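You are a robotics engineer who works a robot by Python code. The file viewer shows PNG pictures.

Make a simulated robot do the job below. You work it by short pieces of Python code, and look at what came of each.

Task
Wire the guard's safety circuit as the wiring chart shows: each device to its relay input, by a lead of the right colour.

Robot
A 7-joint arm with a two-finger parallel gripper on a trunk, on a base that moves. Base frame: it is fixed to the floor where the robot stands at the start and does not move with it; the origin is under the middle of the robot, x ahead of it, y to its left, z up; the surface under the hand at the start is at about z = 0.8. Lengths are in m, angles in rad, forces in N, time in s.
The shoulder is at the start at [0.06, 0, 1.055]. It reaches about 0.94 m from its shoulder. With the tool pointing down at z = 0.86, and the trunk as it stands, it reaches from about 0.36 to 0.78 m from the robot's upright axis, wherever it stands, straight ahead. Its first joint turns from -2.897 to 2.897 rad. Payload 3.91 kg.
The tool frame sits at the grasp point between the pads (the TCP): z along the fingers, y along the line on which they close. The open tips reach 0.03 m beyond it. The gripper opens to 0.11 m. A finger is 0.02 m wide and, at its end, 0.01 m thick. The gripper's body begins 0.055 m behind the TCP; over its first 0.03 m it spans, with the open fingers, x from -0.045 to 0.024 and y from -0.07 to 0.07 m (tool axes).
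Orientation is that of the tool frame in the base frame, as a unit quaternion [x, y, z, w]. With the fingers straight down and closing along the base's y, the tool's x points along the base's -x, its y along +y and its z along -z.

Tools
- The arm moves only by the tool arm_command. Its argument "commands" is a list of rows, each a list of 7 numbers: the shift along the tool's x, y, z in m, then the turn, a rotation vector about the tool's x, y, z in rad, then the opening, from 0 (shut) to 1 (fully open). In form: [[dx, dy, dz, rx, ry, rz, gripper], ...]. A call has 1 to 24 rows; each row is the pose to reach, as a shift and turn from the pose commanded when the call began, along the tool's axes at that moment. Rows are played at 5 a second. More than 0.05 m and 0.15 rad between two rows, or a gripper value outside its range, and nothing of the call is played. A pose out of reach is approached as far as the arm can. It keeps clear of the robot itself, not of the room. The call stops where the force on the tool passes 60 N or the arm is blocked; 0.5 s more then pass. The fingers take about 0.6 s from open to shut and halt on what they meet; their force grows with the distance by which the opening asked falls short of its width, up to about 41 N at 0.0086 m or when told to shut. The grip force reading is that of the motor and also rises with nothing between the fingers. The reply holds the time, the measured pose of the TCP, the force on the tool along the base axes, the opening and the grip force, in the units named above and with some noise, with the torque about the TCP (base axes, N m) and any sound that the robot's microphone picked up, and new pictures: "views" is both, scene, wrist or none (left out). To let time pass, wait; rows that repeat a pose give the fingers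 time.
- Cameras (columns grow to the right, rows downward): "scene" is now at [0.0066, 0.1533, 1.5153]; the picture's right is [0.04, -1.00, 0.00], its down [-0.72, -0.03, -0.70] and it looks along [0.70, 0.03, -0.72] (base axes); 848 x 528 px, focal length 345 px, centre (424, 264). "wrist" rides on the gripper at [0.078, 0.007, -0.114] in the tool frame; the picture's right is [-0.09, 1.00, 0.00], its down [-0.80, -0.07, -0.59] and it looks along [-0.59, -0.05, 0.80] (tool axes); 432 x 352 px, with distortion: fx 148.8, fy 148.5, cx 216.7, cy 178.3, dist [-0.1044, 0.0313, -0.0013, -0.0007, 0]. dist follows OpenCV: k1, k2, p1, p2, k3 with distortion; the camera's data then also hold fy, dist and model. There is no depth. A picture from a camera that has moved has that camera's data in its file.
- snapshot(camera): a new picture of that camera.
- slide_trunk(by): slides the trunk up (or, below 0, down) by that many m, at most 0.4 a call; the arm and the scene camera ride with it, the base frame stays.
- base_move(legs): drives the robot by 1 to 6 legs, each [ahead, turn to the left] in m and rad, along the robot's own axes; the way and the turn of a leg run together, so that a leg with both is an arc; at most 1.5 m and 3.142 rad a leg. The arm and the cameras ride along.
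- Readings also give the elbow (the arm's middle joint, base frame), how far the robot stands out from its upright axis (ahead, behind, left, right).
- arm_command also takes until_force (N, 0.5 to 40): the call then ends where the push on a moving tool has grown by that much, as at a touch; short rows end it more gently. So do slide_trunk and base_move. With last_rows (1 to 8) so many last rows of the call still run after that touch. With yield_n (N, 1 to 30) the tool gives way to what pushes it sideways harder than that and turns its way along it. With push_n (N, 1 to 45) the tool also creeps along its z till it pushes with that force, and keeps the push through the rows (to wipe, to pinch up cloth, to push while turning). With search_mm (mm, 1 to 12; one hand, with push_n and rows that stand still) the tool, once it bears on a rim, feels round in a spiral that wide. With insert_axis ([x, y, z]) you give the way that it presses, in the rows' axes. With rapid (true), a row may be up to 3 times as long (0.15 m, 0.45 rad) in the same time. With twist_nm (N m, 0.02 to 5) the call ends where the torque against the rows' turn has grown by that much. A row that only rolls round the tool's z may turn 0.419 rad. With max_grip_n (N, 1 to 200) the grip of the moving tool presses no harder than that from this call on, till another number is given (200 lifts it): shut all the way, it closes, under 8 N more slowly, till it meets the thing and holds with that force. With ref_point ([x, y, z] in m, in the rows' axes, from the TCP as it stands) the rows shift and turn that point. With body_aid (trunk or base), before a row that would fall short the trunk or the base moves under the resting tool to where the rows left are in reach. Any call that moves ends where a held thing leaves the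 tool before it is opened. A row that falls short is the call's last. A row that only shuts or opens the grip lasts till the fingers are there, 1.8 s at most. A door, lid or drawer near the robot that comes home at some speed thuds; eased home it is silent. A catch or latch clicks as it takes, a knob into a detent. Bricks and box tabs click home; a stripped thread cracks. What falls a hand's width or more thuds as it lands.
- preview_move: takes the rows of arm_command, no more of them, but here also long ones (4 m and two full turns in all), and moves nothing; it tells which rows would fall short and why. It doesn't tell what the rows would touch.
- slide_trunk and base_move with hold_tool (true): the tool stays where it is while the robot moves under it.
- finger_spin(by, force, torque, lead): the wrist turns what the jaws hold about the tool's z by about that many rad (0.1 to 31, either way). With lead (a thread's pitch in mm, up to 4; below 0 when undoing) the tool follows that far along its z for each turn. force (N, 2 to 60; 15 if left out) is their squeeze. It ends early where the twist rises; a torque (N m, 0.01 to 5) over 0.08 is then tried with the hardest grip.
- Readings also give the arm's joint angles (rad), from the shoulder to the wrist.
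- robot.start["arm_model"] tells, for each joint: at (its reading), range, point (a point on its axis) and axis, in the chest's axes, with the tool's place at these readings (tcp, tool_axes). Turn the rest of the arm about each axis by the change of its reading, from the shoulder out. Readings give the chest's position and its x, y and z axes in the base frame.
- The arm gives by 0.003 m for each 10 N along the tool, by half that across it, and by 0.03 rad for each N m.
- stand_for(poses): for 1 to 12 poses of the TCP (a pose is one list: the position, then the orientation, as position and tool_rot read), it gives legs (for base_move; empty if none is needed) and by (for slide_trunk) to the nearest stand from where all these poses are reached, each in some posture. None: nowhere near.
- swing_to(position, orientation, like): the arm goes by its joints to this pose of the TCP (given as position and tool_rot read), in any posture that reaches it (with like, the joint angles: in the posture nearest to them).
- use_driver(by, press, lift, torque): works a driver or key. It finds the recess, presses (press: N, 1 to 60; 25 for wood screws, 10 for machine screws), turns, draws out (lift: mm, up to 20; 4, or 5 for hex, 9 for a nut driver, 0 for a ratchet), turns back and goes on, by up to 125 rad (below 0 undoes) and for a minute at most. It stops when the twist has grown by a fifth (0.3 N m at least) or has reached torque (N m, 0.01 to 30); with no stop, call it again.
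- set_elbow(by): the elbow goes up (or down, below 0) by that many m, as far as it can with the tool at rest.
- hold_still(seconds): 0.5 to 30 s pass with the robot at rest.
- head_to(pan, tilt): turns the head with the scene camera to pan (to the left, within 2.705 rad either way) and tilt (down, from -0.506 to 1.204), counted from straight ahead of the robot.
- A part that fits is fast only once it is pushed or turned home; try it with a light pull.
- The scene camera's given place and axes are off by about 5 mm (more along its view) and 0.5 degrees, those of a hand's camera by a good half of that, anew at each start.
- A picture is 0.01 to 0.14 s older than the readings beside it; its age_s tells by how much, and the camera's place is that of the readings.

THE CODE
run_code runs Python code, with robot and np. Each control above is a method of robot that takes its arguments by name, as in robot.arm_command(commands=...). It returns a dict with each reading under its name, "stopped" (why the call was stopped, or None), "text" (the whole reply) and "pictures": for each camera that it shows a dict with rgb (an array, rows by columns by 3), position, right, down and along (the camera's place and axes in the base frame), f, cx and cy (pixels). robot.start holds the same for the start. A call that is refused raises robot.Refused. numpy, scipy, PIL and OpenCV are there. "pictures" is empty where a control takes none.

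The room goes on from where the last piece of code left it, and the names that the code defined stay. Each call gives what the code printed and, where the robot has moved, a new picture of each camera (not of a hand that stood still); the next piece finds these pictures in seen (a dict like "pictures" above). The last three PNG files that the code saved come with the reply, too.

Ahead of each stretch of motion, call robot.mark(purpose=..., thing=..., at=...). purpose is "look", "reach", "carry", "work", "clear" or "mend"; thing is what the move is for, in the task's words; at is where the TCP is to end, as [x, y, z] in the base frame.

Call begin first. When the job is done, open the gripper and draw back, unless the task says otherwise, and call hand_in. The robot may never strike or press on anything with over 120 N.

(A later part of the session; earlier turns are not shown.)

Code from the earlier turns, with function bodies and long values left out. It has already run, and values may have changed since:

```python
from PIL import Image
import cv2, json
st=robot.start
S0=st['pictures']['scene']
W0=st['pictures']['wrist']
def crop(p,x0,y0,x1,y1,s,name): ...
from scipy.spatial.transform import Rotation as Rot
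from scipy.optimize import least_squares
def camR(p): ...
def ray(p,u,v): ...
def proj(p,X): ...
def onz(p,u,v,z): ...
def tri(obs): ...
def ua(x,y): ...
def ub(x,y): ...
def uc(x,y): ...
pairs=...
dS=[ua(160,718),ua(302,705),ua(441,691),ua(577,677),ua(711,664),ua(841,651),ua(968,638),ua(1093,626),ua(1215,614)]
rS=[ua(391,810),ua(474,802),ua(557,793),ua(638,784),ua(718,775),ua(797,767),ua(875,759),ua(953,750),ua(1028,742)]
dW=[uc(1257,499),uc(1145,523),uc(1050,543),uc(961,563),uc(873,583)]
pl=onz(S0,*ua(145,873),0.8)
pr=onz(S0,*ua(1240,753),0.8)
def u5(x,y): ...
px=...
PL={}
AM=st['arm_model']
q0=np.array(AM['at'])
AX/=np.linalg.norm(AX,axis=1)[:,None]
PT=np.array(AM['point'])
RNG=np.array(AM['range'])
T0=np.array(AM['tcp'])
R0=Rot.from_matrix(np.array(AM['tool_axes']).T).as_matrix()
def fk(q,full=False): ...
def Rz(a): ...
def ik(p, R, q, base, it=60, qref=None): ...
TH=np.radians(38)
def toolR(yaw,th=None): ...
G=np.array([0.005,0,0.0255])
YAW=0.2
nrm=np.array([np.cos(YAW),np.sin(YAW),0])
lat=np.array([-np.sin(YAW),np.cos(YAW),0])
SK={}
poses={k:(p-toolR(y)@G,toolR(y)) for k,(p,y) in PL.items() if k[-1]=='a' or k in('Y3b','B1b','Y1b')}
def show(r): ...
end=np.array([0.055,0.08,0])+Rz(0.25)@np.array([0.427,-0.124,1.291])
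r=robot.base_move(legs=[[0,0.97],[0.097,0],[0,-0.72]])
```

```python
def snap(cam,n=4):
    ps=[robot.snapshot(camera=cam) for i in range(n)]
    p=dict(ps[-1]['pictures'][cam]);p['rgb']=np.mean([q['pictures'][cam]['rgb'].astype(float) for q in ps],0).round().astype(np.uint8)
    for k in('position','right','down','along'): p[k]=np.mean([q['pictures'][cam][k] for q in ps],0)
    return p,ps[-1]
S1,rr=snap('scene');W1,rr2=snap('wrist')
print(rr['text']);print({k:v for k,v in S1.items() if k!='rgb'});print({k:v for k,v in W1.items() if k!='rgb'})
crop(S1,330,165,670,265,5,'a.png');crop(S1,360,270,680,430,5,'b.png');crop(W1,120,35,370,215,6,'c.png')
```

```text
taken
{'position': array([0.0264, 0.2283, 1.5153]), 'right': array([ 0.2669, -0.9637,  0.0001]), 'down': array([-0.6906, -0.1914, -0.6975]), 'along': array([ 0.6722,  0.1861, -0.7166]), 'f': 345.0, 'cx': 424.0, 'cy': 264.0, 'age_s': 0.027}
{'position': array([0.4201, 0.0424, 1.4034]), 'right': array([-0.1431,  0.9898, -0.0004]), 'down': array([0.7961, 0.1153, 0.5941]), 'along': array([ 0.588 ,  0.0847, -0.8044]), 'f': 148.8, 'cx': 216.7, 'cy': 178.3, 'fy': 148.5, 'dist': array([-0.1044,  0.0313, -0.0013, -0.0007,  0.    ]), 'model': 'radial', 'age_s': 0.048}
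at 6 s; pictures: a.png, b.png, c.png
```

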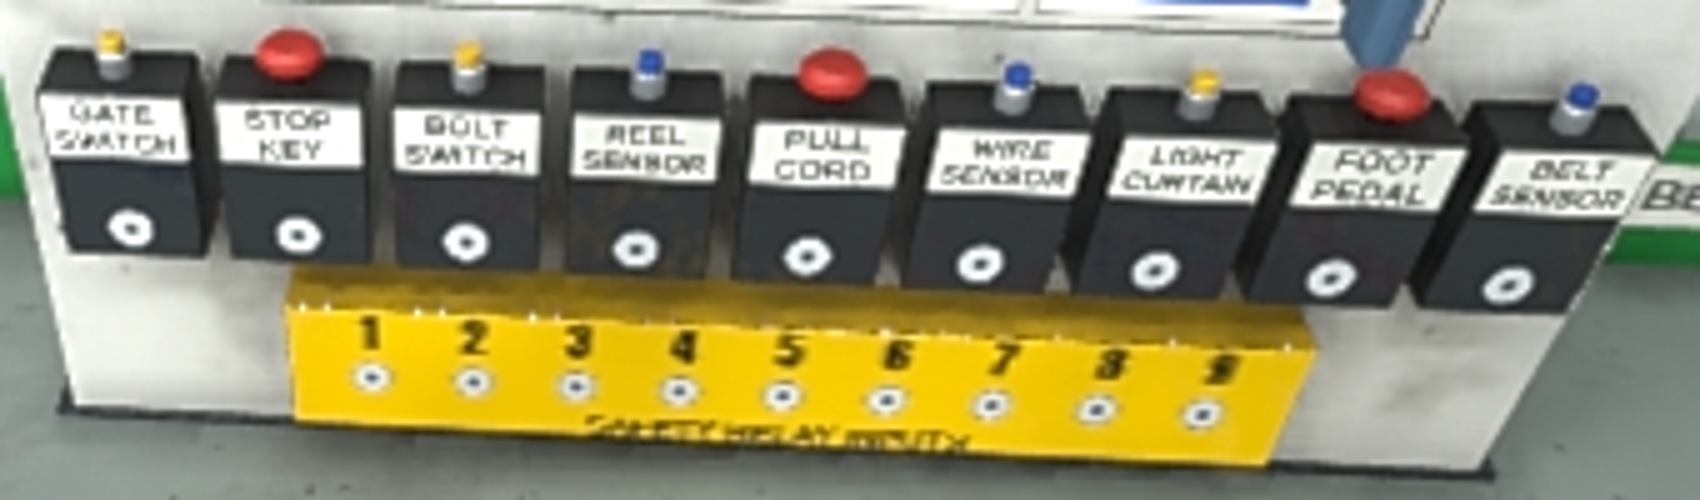

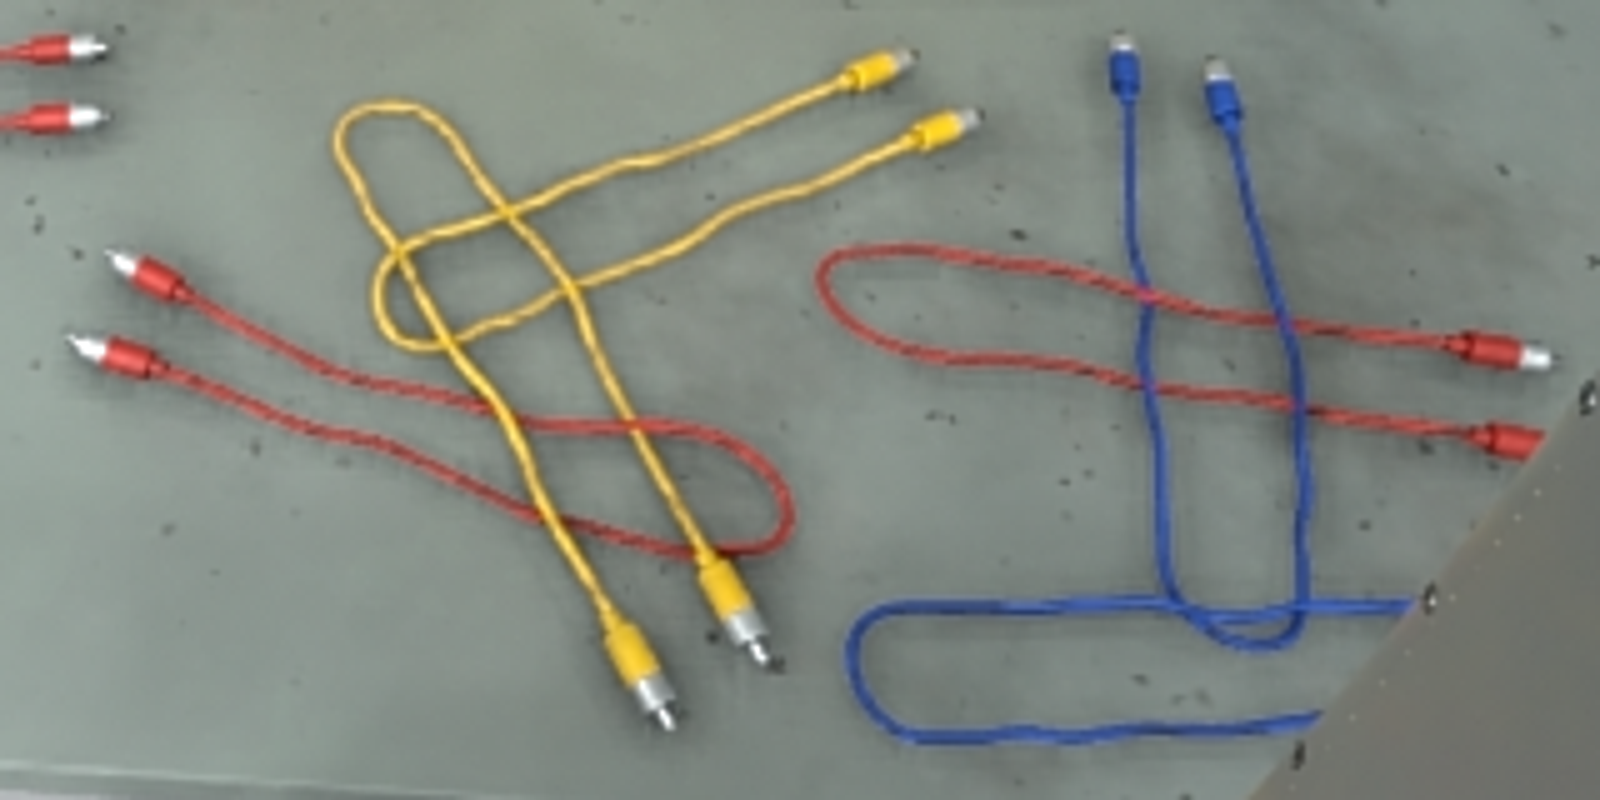

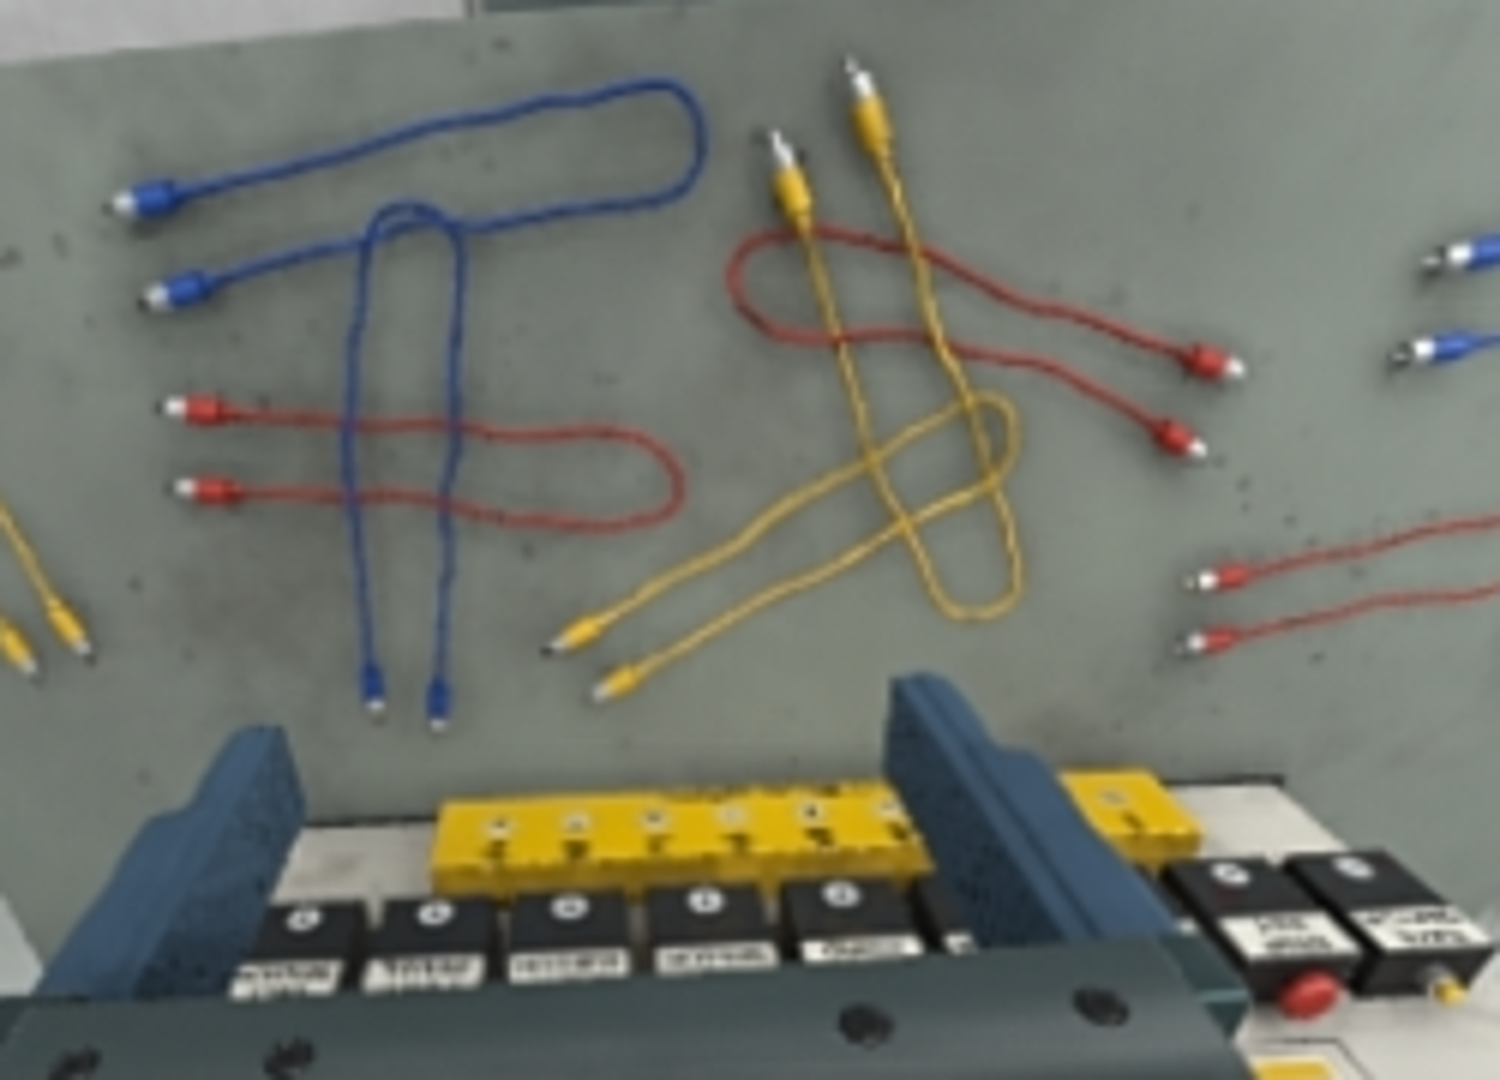

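```python
from scipy import ndimage as ndi
def ringc(p,uv,rad,kind):
    # centre of the white ring, by the blue channel (yellow and black are both low in blue)
    s=6;x0,y0=int(uv[0]-rad-2),int(uv[1]-rad-2);n=int(2*rad+5)
    if x0<0 or y0<0 or x0+n>p['rgb'].shape[1] or y0+n>p['rgb'].shape[0]: return None
    b=cv2.resize(p['rgb'][y0:y0+n,x0:x0+n,2].astype(np.float32),None,fx=s,fy=s,interpolation=cv2.INTER_CUBIC)
    lo=np.percentile(b,25);hi=np.percentile(b,98);m=b>(lo*0.55+hi*0.45)
    lab,k=ndi.label(m)
    if k==0: return None
    c0=(np.array(uv)-[x0,y0]+.5)*s-.5;best=None
    for j in range(1,k+1):
        yy,xx=np.nonzero(lab==j)
        if len(xx)<40: continue
        h=cv2.convexHull(np.c_[xx,yy].astype(np.int32));M=cv2.moments(h)
        if M['m00']==0: continue
        c=np.array([M['m10'],M['m01']])/M['m00'];d=np.linalg.norm(c-c0)
        if best is None or d<best[0]: best=(d,c)
    return None if best is None else (best[1]+.5)/s-.5+[x0,y0]
def va(x,y): return (330+x/5-.5,165+y/5-.5)
def vb(x,y): return (360+x/5-.5,270+y/5-.5)
def vc(x,y): return (120+x/6-.5,35+y/6-.5)
OBS=[] # (pic, cam, stand, name, uv, sigma)
def addo(p,cam,stand,name,uv,rad=None,sig=0.4):
    if rad:
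        c=ringc(p,uv,rad,name[0])
        if c is not None and np.linalg.norm(c-uv)<1.2: uv=c
    OBS.append((p,cam,stand,name,np.array(uv,float),sig))
for i in range(9): addo(S0,0,0,'d%d'%(i+1),dS[i],5);addo(S0,0,0,'r%d'%(i+1),rS[i],4)
for i in range(5): addo(W0,1,0,'d%d'%(i+1),dW[i],4)
for k in['r1','r2','r3','r4','r5','r8','r9']: addo(W0,1,0,k,pairs[k][1],3)
for i,uv in enumerate([(131,229),(298,236),(466,243),(636,250),(807,257),(980,264),(1155,271),(1331,278),(1508,286)]): addo(S1,0,1,'d%d'%(i+1),va(*uv),5)
for i,uv in enumerate([(371,377),(473,382),(576,386),(679,391),(782,395),(886,400),(991,405),(1097,409),(1202,414)]): addo(S1,0,1,'r%d'%(i+1),va(*uv),4)
for k,uv in {'d9':(303,918),'d8':(435,912),'d7':(569,906),'d6':(704,900),'d5':(841,893),'d2':(1229,873),'d1':(1353,867)}.items(): addo(W1,1,1,k,vc(*uv),3)
for k,uv in {'r9':(499,827),'r8':(576,823),'r7':(654,820),'r6':(733,816),'r5':(812,812),'r1':(1114,797)}.items(): addo(W1,1,1,k,vc(*uv),2.5)
# plug bodies (centres of the coloured part)
pb={'Y1a':[(S0,ub(541,563)),(W0,uc(825,104)),(S1,vb(633,655)),(W1,vc(872,122))],'Y1b':[(S0,ub(606,500)),(W0,uc(779,160)),(S1,vb(723,590)),(W1,vc(792,190))],
'R2a':[(S0,ub(142,356)),(W0,uc(1048,241)),(S1,vb(158,279)),(W1,vc(1177,437))],'R2b':[(S0,ub(124,422)),(W0,uc(1076,186)),(S1,vb(129,357)),(W1,vc(1208,361))],
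'R3a':[(S0,ub(1122,220)),(W0,uc(428,409)),(S1,vb(1490,351)),(W1,vc(211,490))],'B2a':[(S0,ub(861,68)),(W0,uc(576,501)),(S1,vb(1124,72)),(W1,vc(439,697))],
'B3a':[(S0,ub(1188,372)),(W0,uc(405,298)),(W1,vc(186,290))],'B3b':[(S0,ub(1236,439)),(W0,uc(385,251)),(W1,vc(153,199))],'Y2a':[(S0,ub(685,97)),(S1,vb(873,70)),(W1,vc(622,680))],
'R1a':[(S0,u5(1141,141)),(S1,vb(48,50)),(W1,vc(1216,640))],'R1b':[(S0,u5(1146,208)),(S1,vb(50,119)),(W1,vc(1230,576))],'Y3a':[(S0,ub(1250,104)),(W0,uc(346,503)),(W1,vc(65,622))]}
for k,l in pb.items():
    for p,uv in l: OBS.append((p,0 if p['f']>300 else 1,0 if (p is S0 or p is W0) else 1,k,np.array(uv),0.7))
PBN=list(pb)
def corr(p,e):
    q=dict(p);C=camR(p);C2=Rot.from_rotvec(e[3:6]).as_matrix().T@C
    q['position']=np.array(p['position'])+C.T@e[:3];q['right'],q['down'],q['along']=C2;return q
def sockpos(x,name):
    cx,cy,yaw,zd,zr,sd,sr,on,ot=x[12:21];n=np.array([np.cos(yaw),np.sin(yaw),0]);t=np.array([-np.sin(yaw),np.cos(yaw),0]);i=int(name[1])
    if name[0]=='d': return np.array([cx,cy,zd])+t*sd*(5-i)
    return np.array([cx,cy,zr])+t*(sr*(5-i)+ot)+n*on
X=np.r_[np.zeros(12),0.744,0.251,0.2,0.969,0.875,0.088,0.057,0,0,0.808,0,0,0,np.concatenate([PL[k][0][:2] for k in PBN])]
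EXTRA=[]
def resid(x):
    r=[];cache={}
    for p,cam,stand,name,uv,sig in OBS:
        if id(p) not in cache: cache[id(p)]=corr(p,x[6*cam:6*cam+6])
        P=sockpos(x,name) if name[0] in 'dr' else np.r_[x[25+2*PBN.index(name):27+2*PBN.index(name)],x[21]]
        if stand==0: P=Rz(x[24])@P+[x[22],x[23],0]
        r+=list((proj(cache[id(p)],P)-uv)/sig)
    r+=list(x[:6]/[.004,.004,.008,.007,.007,.007])+list(x[6:12]/[.002,.002,.004,.004,.004,.004])+list(x[22:25]/[.003,.003,.004])+[(x[21]-0.808)/0.01]
    for f in EXTRA: r+=list(np.atleast_1d(f(x)))
    return np.array(r)
def BA():
    global X
    s=least_squares(resid,X,x_scale=0.01,loss='soft_l1',f_scale=1.5);X=s.x;sd=np.sqrt(np.diag(np.linalg.inv(s.jac.T@s.jac)))
    print('rms',np.sqrt(np.mean(resid(X)**2)));print('scene',X[:6],'wrist',X[6:12]);print('panel',X[12:21],'\n  +-',sd[12:21]);print('plug z',X[21],sd[21],'stand0',X[22:25])
BA()
def C(p): return corr(p,X[:6] if p['f']>300 else X[6:12])
for k in PBN: print(k,X[25+2*PBN.index(k):27+2*PBN.index(k)])
crop(S1,470,380,530,425,20,'a.png');crop(W1,240,40,280,80,20,'b.png');crop(S1,585,20,790,190,6,'c.png')
```

```text
rms 0.5015283630234769
scene [-0.0021  0.002   0.0104 -0.0025  0.0021  0.0018] wrist [-0.0005  0.0004 -0.0026  0.0001  0.001  -0.0014]
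panel [ 0.7382  0.2516  0.2019  0.9704  0.8754  0.0855  0.0558  0.0005 -0.    ] 
  +- [0.0052 0.0031 0.0039 0.0054 0.0063 0.0009 0.0006 0.0013 0.0003]
plug z 0.8082961430259409 0.00659700621320196 stand0 [ 0.0005 -0.0008 -0.0002]
Y1a [0.3434 0.1866]
Y1b [0.3811 0.1534]
R2a [0.464  0.4324]
R2b [0.4195 0.4315]
R3a [ 0.5912 -0.1779]
B2a [ 0.7238 -0.0217]
B3a [ 0.4761 -0.1876]
B3b [ 0.4321 -0.2024]
Y2a [0.6907 0.1071]
R1a [0.5875 0.5375]
R1b [0.5427 0.5202]
Y3a [ 0.6988 -0.2919]
at 6 s; pictures: a.png, b.png, c.png
```

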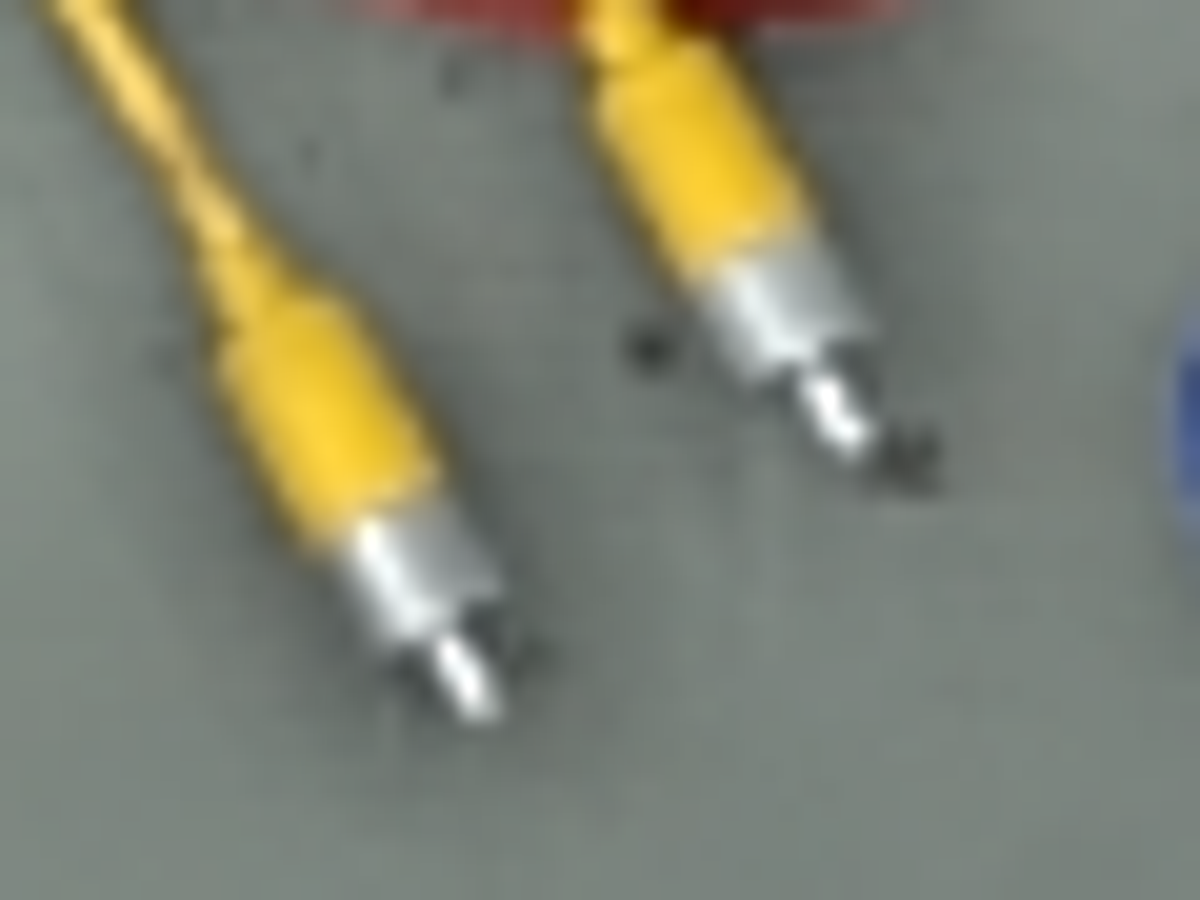

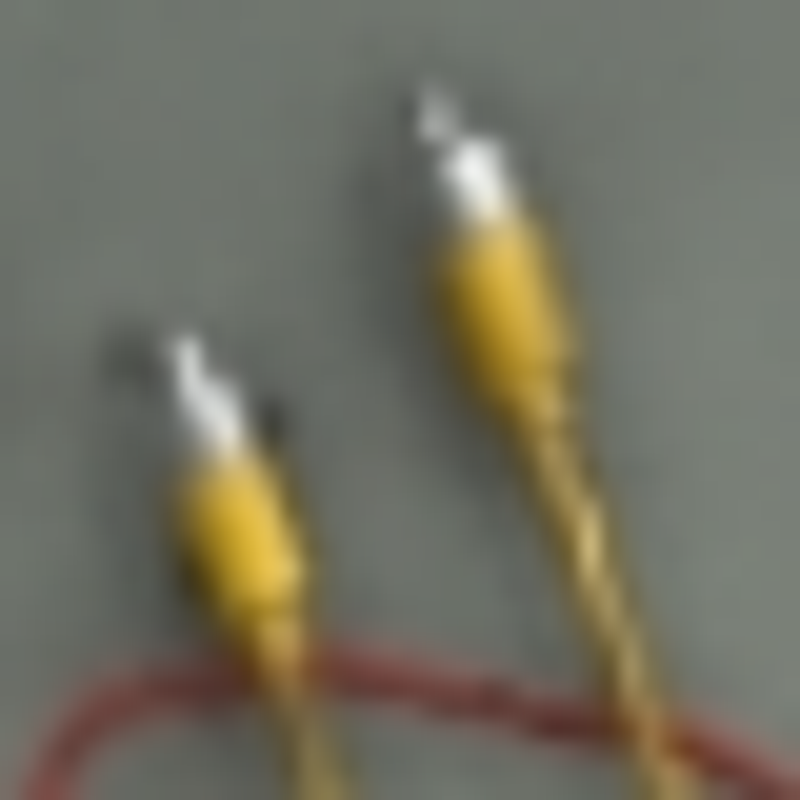

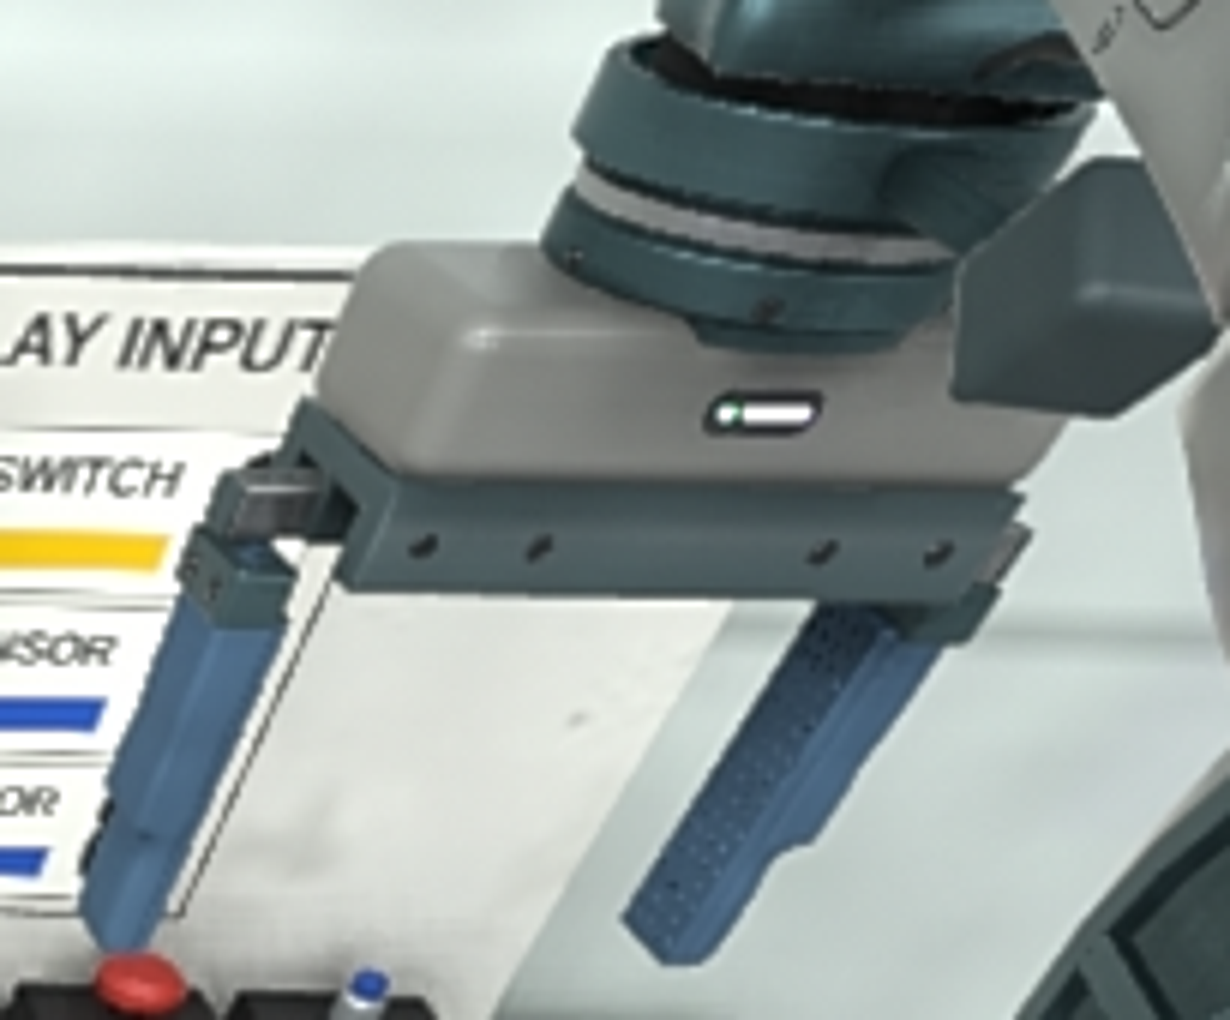

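```python
LAST=r
def meas(r): return np.array(r['position'],float),Rot.from_quat(r['tool_rot']).as_matrix()
def angles(R,ref=0):
    y=R[:,1];yaw=np.arctan2(-y[0],y[1]);yaw=ref+(yaw-ref+np.pi)%(2*np.pi)-np.pi
    a=np.array([np.cos(yaw),np.sin(yaw),0]);return yaw,np.arctan2(R[:,2]@a,-R[2,2])
CMD=meas(LAST);CY=0.23;GRIP=1.0
def state():
    yaw,th=angles(CMD[1],CY);return np.r_[CMD[0]+CMD[1]@G,yaw,th,GRIP]
def pose(s): R=toolR(s[3],s[4]);return s[:3]-R@G,R
def row(p,R,g):
    return [float(v) for v in np.r_[CMD[1].T@(p-CMD[0]),Rot.from_matrix(CMD[1].T@R).as_rotvec(),np.clip(g,0,1)]]
from scipy.interpolate import BSpline
def path(ctrl,vmax=0.042,wmax=0.135,ease=True):
    # smooth B-spline from the present state through the control polygon; state=(grip point, yaw, tilt, opening)
    P=np.array([state()]+[np.array(c,float) for c in ctrl]);k=min(3,len(P)-1);n=len(P)
    kn=np.r_[np.zeros(k),np.linspace(0,1,n-k+1),np.ones(k)];u=np.linspace(0,1,400);Sx=BSpline(kn,P,k)(u)
    ps=[pose(s) for s in Sx]
    c=np.r_[0,np.cumsum([max(np.linalg.norm(ps[i+1][0]-ps[i][0])/vmax,np.hypot(Sx[i+1,3]-Sx[i,3],Sx[i+1,4]-Sx[i,4])/wmax,1e-9) for i in range(399)])]
    N=max(2,int(np.ceil(c[-1]+(1.25 if ease else 0))));w=np.ones(N)
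    if ease and N>=4: w[0]=0.55;w[-1]=0.35;w[-2]=0.85
    elif ease: w[-1]=0.5
    cc=np.cumsum(w)/w.sum()*c[-1]
    return [np.array([np.interp(v,c,Sx[:,j]) for j in range(6)]) for v in cc]
def rows(ss): return [row(*pose(s),s[5]) for s in ss]
def run(ss,**kw):
    global CMD,CY,GRIP,LAST
    for i in range(0,len(ss),24):
        part=ss[i:i+24];r=robot.arm_command(commands=rows(part),**kw);LAST=r
        p,R=pose(part[-1]);pm,Rm=meas(r);GRIP=float(part[-1][5])
        if r['stopped'] or np.linalg.norm(pm-p)>0.005 or 'push_n' in kw: CMD=(pm,Rm);CY=angles(Rm,part[-1][3])[0]
        else: CMD=(p,R);CY=part[-1][3]
        print('t',r['time_s'],'stop',r['stopped'],'grip pt',pm+Rm@G,'err mm',np.round((pm-p)*1000,1),'rot err',np.round(Rot.from_matrix(Rm@R.T).as_rotvec(),3),'F',r['contact_force'],'open',r['opening'],r['grasp_force'],'q',r['joint angles'])
        extra=[l for l in r['text'].split('\n') if l.split(':')[0] not in KNOWN]
        if extra: print(extra)
        if r['stopped']: break
    return r
KNOWN={l.split(':')[0] for l in LAST['text'].split('\n')}
def prev(ss):
    idx=np.unique(np.linspace(0,len(ss)-1,min(24,len(ss))).round().astype(int))
    t=robot.preview_move(commands=rows([ss[i] for i in idx]))['text'];print(len(ss),'rows:',t);return t
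def mark(purpose,thing,s): robot.mark(purpose=purpose,thing=thing,at=[round(float(v),4) for v in pose(np.array(s))[0]])
def dirv(yaw): return np.array([np.cos(yaw),np.sin(yaw),0])
UP=np.array([0,0,1.]);OP=0.036/0.11
def St(p,yaw,g,th=None): return np.r_[p,yaw,TH if th is None else th,g]
P=np.array([0.7238,-0.0217,0.808]);yaw=0.0
hov=St(P+0.05*UP-0.02*dirv(yaw),yaw,OP)
ss=path([St(P+0.2*UP-0.09*dirv(yaw),yaw,OP),hov]);prev(ss)
```

```text
13 rows: every row is in reach
at 6 s; pictures: scene, wrist
```

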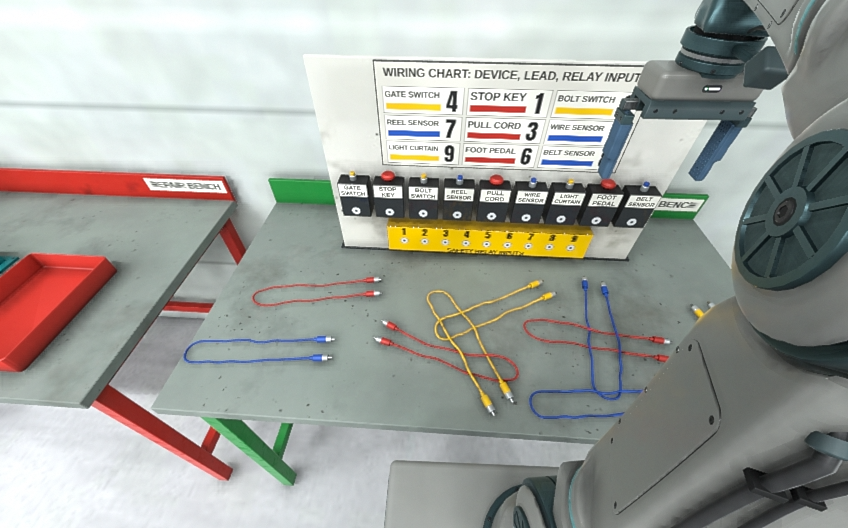

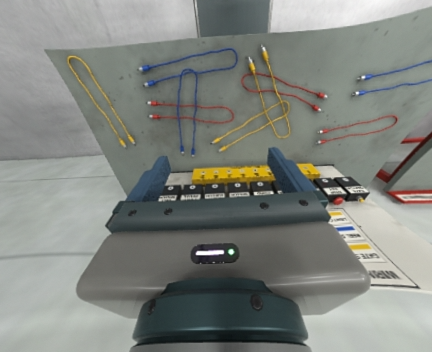

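```python
mark('reach','blue lead, first plug',hov)
r=run(ss);print(r['text'])
W2,_=snap('wrist',3);S2,_=snap('scene',3)
def up(p,name,s=3,box=None,marks=None,flip=True):
    box=box or (0,0,p['rgb'].shape[1],p['rgb'].shape[0]);x0,y0,x1,y1=[int(v) for v in box]
    im=np.array(Image.fromarray(p['rgb']).crop((x0,y0,x1,y1)).resize(((x1-x0)*s,(y1-y0)*s),Image.BICUBIC))
    for m in (marks if marks is not None else []):
        u,v=(proj(C(p),m)-[x0,y0]+.5)*s
        if abs(u)<1e4 and abs(v)<1e4: cv2.drawMarker(im,(int(u),int(v)),(255,0,255),cv2.MARKER_CROSS,7,1)
    Image.fromarray(im).save(name)
NAMES=['d%d'%i for i in range(1,10)]+['r%d'%i for i in range(1,10)]
up(W2,'a.png',4,(20,40,432,280),[sockpos(X,k) for k in NAMES]+[P])
```

```text
t 9.1 stop None grip pt [ 0.7054 -0.0248  0.8533] err mm [ 1.7 -3.  -4.7] rot err [-0.001  0.003 -0.004] F [0.4, 0.7, 0.0] open 0.0364 0.0 q [1.018, 0.812, 0.698, 1.962, 0.986, -0.279, -1.468]
["joints allow a turn about the tool's z of: [5.411, -5.061]"]
time_s: 9.1
position: [0.6937, -0.0247, 0.8765]
tool_rot: [0.002, 0.946, -0.001, 0.324]
contact_force: [0.4, 0.7, 0.0]
ft_torque: [-0.02, -0.02, 0.02]
opening: 0.0364
grasp_force: 0.0
joint angles: [1.018, 0.812, 0.698, 1.962, 0.986, -0.279, -1.468]
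elbow: [0.3404, -0.1017, 1.2936]
joints allow a turn about the tool's z of: [5.411, -5.061]
trunk travel left (down, up): [-0.5, 0.11]
robot x, y, heading: [0.0537, 0.0757, 0.231]
stands out: [0.631, 0.256, 0.258, 0.313]
chest position: [0.0554, 0.0772, 1.0535]
chest axes: [[0.9734, 0.2292, 0.0], [-0.2292, 0.9734, -0.0002], [-0.0001, 0.0002, 1.0]]
head pan, tilt: [0.04, 0.799]
at 9 s; pictures: scene, wrist, a.png
```

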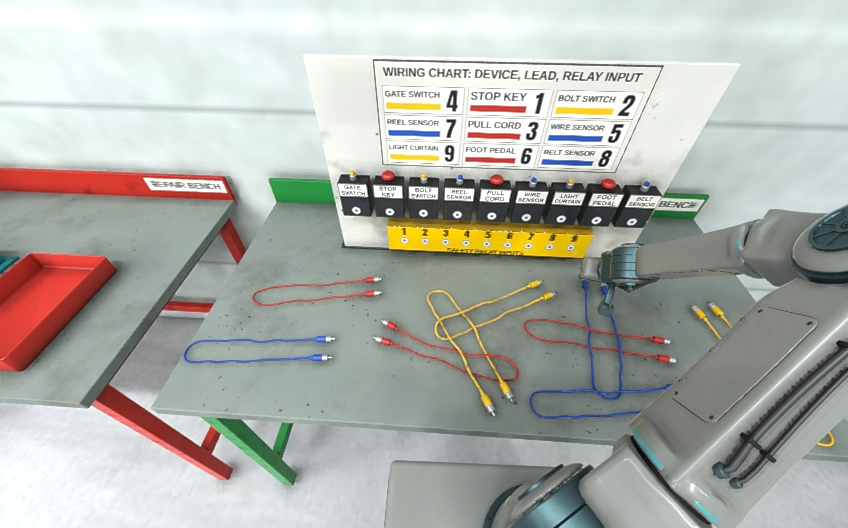

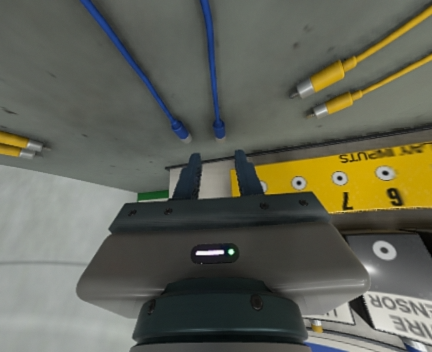

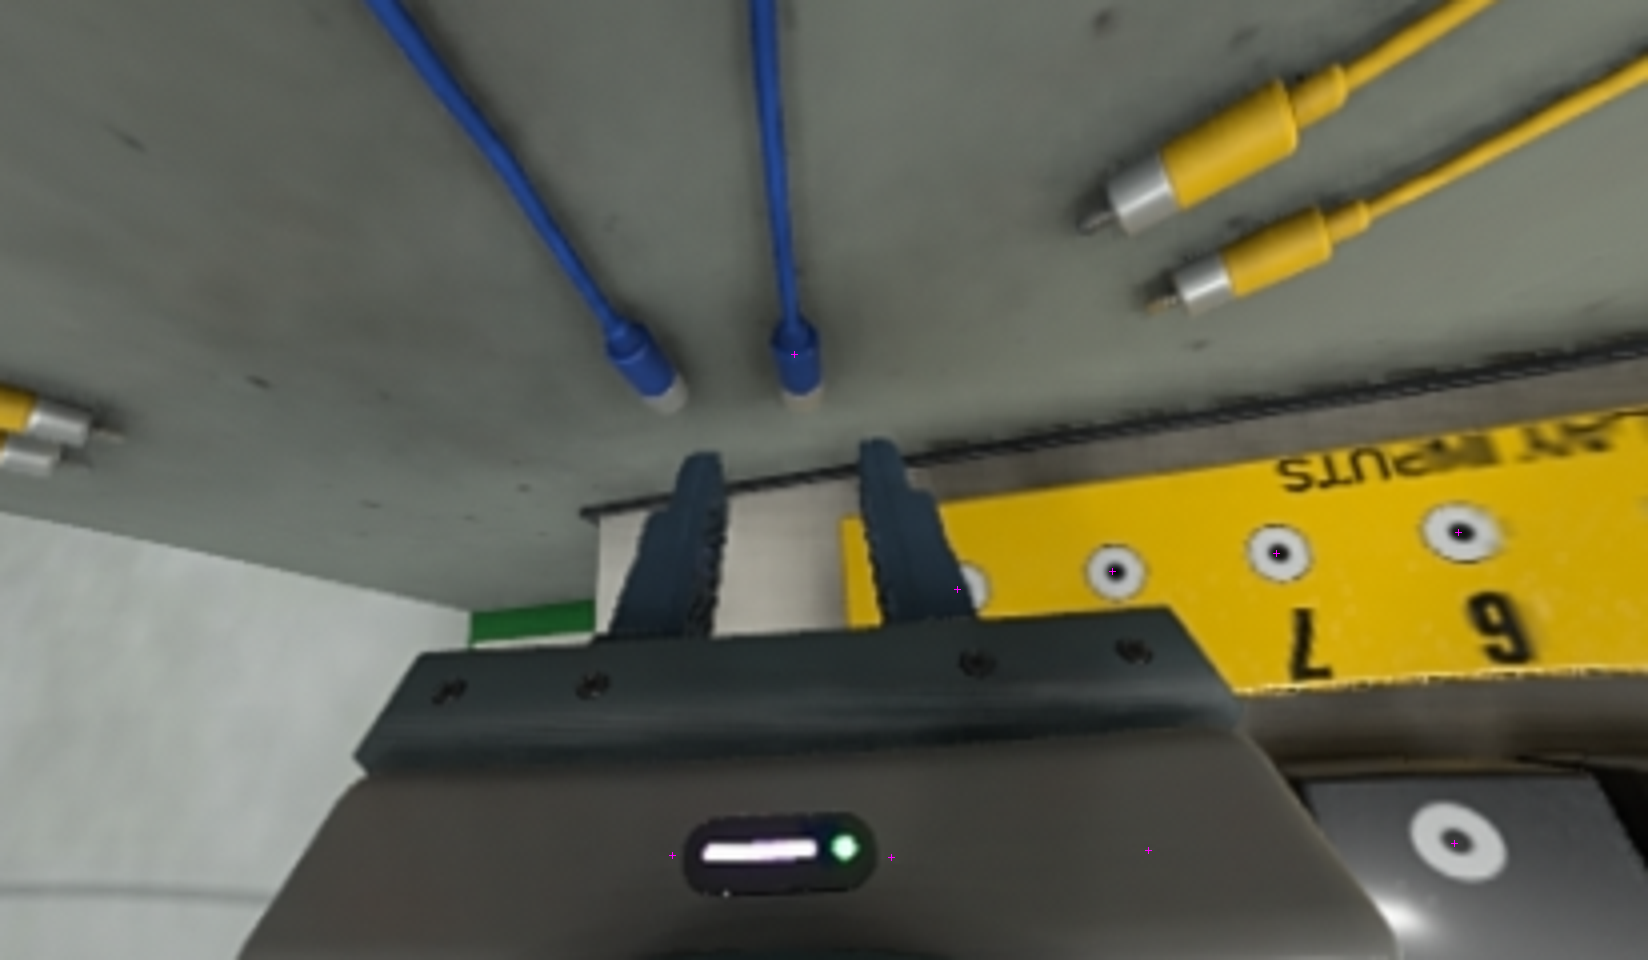

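```python
def wa(x,y): return (20+x/4-.5,40+y/4-.5)
for k,uv,rad in [('r8',wa(1115,572),9),('r7',wa(1279,552),10),('r6',wa(1461,532),12),('d6',wa(1458,842),14)]:
    c=ringc(W2,uv,rad,k[0]);print(k,uv,c);OBS.append((W2,1,1,k,c,0.3))
OBS.append((W2,1,1,'Y2a',np.array(wa(1279,254)),0.6));OBS.append((W2,1,1,'B2a',np.array(wa(797,357)),0.8))
BA();z=X[21]
for nm,pts in {'Y2b':[(1343,82),(1290,106),(1173,178),(1122,207),(1080,229)],'Y2a':[(1368,212),(1326,230),(1230,275),(1185,293),(1146,309)]}.items():
    Q=[onz(C(W2),*wa(*p),z) for p in pts];print(nm,Q[1],Q[2],[round(np.linalg.norm(Q[i+1]-Q[i]),4) for i in range(4)])
o,d1=ray(C(W2),*wa(773,345));o,d2=ray(C(W2),*wa(820,343));print('dia',np.linalg.norm(d1-d2)*np.linalg.norm(onz(C(W2),*wa(796,340),z)-o))
print(W2['position'],r['position'],meas(r)[1].T@(W2['position']-meas(r)[0]))
crop(W2,280,50,370,125,14,'a.png');crop(W2,160,100,250,165,14,'b.png')
```

```text
r8 (298.25, 182.5) [298.5232 182.7468]
r7 (339.25, 177.5) [339.2929 178.0086]
r6 (384.75, 172.5) [384.9782 172.7275]
d6 (384.0, 250.0) [384.0112 250.2032]
rms 0.5152229407314031
scene [-0.0016  0.0014  0.0116 -0.0022  0.0012  0.0007] wrist [-0.0006  0.0011 -0.0018  0.0002  0.0026 -0.0018]
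panel [ 0.7387  0.2525  0.2031  0.9709  0.8764  0.0854  0.0557  0.0002 -0.    ] 
  +- [0.002  0.0023 0.0034 0.0016 0.0017 0.0003 0.0002 0.0005 0.0003]
plug z 0.8106038483702847 0.002028053466496403 stand0 [ 0.0003 -0.0013 -0.    ]
Y2b [0.6486 0.0822 0.8106] [0.6637 0.0671 0.8106] [np.float64(0.0078), np.float64(0.0213), np.float64(0.0111), np.float64(0.0099)]
Y2a [0.6824 0.117  0.8106] [0.6972 0.1015 0.8106] [np.float64(0.0079), np.float64(0.0214), np.float64(0.0114), np.float64(0.0106)]
dia 0.014168665597675153
[ 0.5627 -0.0169  0.9191] [0.6937, -0.0247, 0.8765] [ 0.0774  0.0072 -0.114 ]
at 9 s; pictures: a.png, b.png
```

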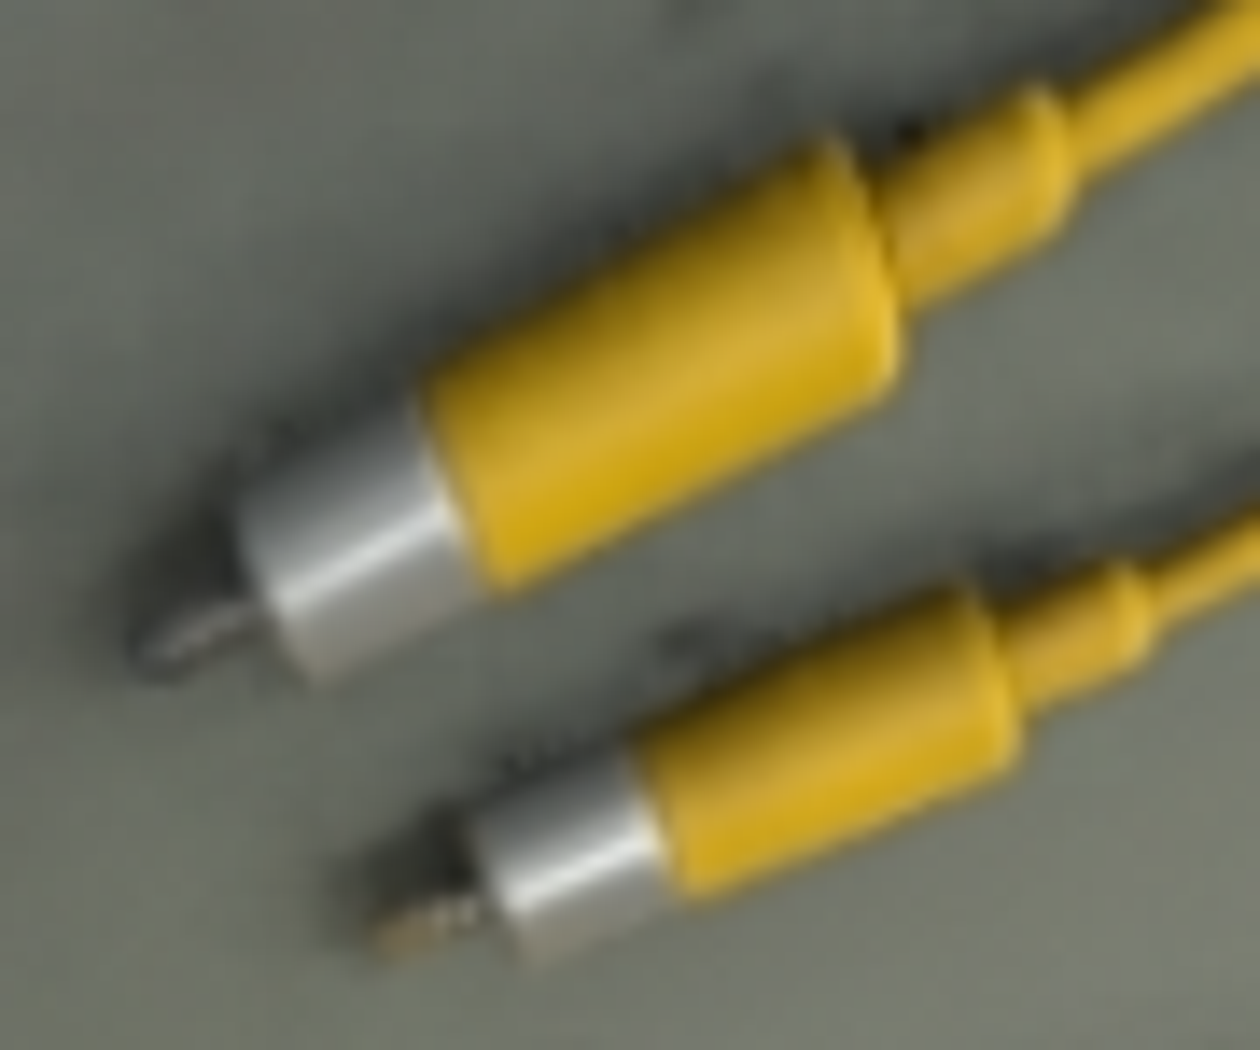

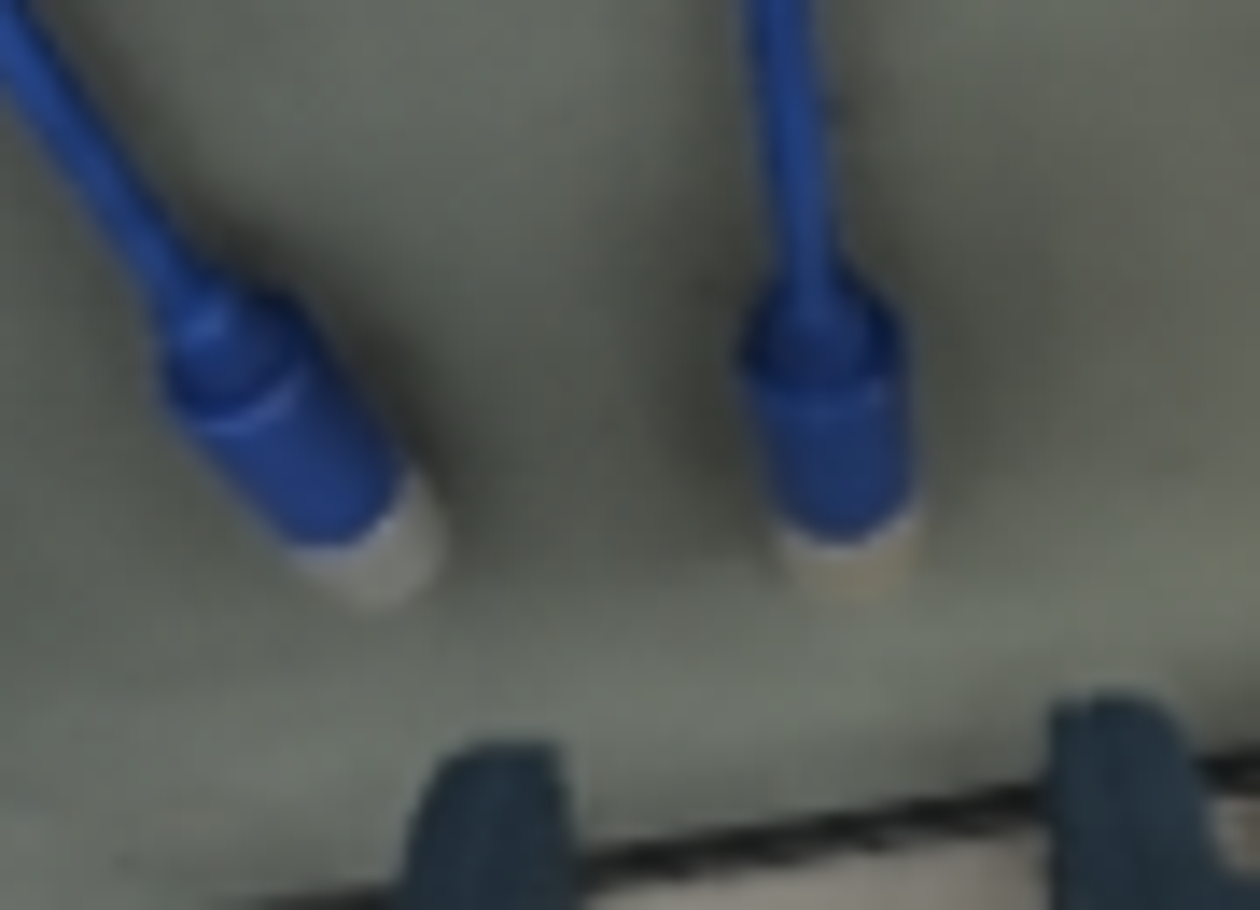

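```python
RB,LB=0.007,0.022
def colmask(rgb,col):
    f=rgb.astype(float);R_,G_,B_=f[...,0],f[...,1],f[...,2];s=f.max(-1)+12
    if col=='Y': m=(np.minimum(R_,G_*1.25)-B_)/s;lo,hi=0.12,0.72
    elif col=='B': m=(B_-0.5*(R_+G_))/s;lo,hi=0.03,0.45
    else: m=(R_-0.5*(G_+B_))/s;lo,hi=0.03,0.58
    return np.clip((m-lo)/(hi-lo),0,1)
def axis(yaw,pitch): return np.array([np.cos(yaw)*np.cos(pitch),np.sin(yaw)*np.cos(pitch),np.sin(pitch)])
_a=np.linspace(0,2*np.pi,20,endpoint=False)
def hull(pc,c,a,s0,s1,rad):
    e1=np.cross(a,UP);e1/=np.linalg.norm(e1);e2=np.cross(a,e1);ring=rad*(np.outer(np.cos(_a),e1)+np.outer(np.sin(_a),e2))
    uv=proj(pc,np.r_[c+a*s0+ring,c+a*s1+ring]);i=cv2.convexHull(uv.astype(np.float32),returnPoints=False,clockwise=False)[:,0];return uv[i]
def sdist(h,g):
    e=np.roll(h,-1,0)-h;n=np.c_[e[:,1],-e[:,0]];n/=np.linalg.norm(n,axis=1)[:,None]+1e-12
    if ((h.mean(0)-h)*n).sum(1).mean()>0: n=-n
    return (g@n.T-(h*n).sum(1)).max(1)
def fitplug(pics,col,c0,yaw0,free=False,pitch0=0.0,ret=False,zs=0.0015,ps=0.05):
    c0=np.array(c0,float);x=np.r_[c0,yaw0,pitch0];data=[(C(p),colmask(p['rgb'],col)) for p in pics]
    for it,(mar,blur) in enumerate([(7,2.0),(5,1.0),(3,0.5),(3,0.5)]):
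        D=[]
        for pc,m in data:
            a=axis(x[3],x[4]);h=hull(pc,x[:3],a,-LB/2-0.008,LB/2,RB);lo=np.maximum(h.min(0)-mar-1,0).astype(int);hi=np.minimum(h.max(0)+mar+2,m.shape[::-1]).astype(int)
            g=np.array(np.meshgrid(np.arange(lo[0],hi[0]),np.arange(lo[1],hi[1]))).reshape(2,-1).T
            if len(g)==0: continue
            g=g[sdist(h,g)<mar];mm=ndi.gaussian_filter(m,blur) if blur>0.6 else m;D.append((pc,g,mm[g[:,1],g[:,0]]))
        def f(v):
            a=axis(v[3],v[4]);r=[]
            for pc,g,m in D:
                d=np.minimum(sdist(hull(pc,v[:3],a,-LB/2,LB/2,RB),g),sdist(hull(pc,v[:3],a,-LB/2-0.008,-LB/2,0.0041),g))
                d=np.minimum(d,sdist(hull(pc,v[:3],a,-LB/2-0.028,-LB/2-0.008,0.0021),g))
                r.append((1/(1+np.exp(np.clip(d/(0.7*blur),-30,30)))-m)/0.35)
            return np.r_[np.concatenate(r),(v[2]-c0[2])/(zs if free else 1e-4),(v[4]-pitch0)/(ps if free else 1e-3)]
        s=least_squares(f,x,x_scale=[.001,.001,.001,.05,.05],diff_step=None,loss='soft_l1',max_nfev=25);x=s.x
    print('plug',x[:3],'yaw %.3f pitch %.3f rms %.2f'%(x[3],x[4],np.sqrt(np.mean(s.fun**2))))
    return x
def drawplug(p,x,name,s=10,half=35):
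    pc=C(p);c=proj(pc,x[:3]);x0,y0=int(c[0]-half),int(c[1]-half);a=axis(x[3],x[4])
    im=np.array(Image.fromarray(p['rgb']).crop((x0,y0,x0+2*half,y0+2*half)).resize((2*half*s,2*half*s),Image.BICUBIC))
    for s0,s1,rad in[(-LB/2,LB/2,RB),(-LB/2-.008,-LB/2,.0041),(LB/2,LB/2+.0115,.0067),(LB/2+.0115,LB/2+.0225,.002)]:
        h=(hull(pc,x[:3],a,s0,s1,rad)-[x0,y0]+.5)*s;cv2.polylines(im,[h.astype(np.int32)],True,(255,0,255),1)
    if name: Image.fromarray(im).save(name)
    return im
xa=fitplug([W2,S1],'Y',[0.6561,0.0746,0.8106],-0.8,free=True,zs=0.005)
xb=fitplug([W2,S1],'Y',[0.69,0.109,0.8106],-0.8,free=True,zs=0.005)
xc=fitplug([W2,S1],'B',[0.7238,-0.0217,0.8106],0.0,free=True,zs=0.005)
xd=fitplug([W2],'B',[0.7238,-0.0217,0.8106],0.0)
Image.fromarray(np.hstack([drawplug(W2,xa,None),drawplug(W2,xc,None)])).save('a.png')
```

```text
plug [0.6572 0.0749 0.8106] yaw -0.876 pitch 0.013 rms 0.33
plug [0.6902 0.1093 0.8101] yaw -0.854 pitch 0.001 rms 0.31
plug [ 0.7234 -0.0206  0.8104] yaw 0.023 pitch -0.035 rms 0.23
plug [ 0.7232 -0.0206  0.8106] yaw 0.029 pitch -0.000 rms 0.25
at 9 s; pictures: a.png
```

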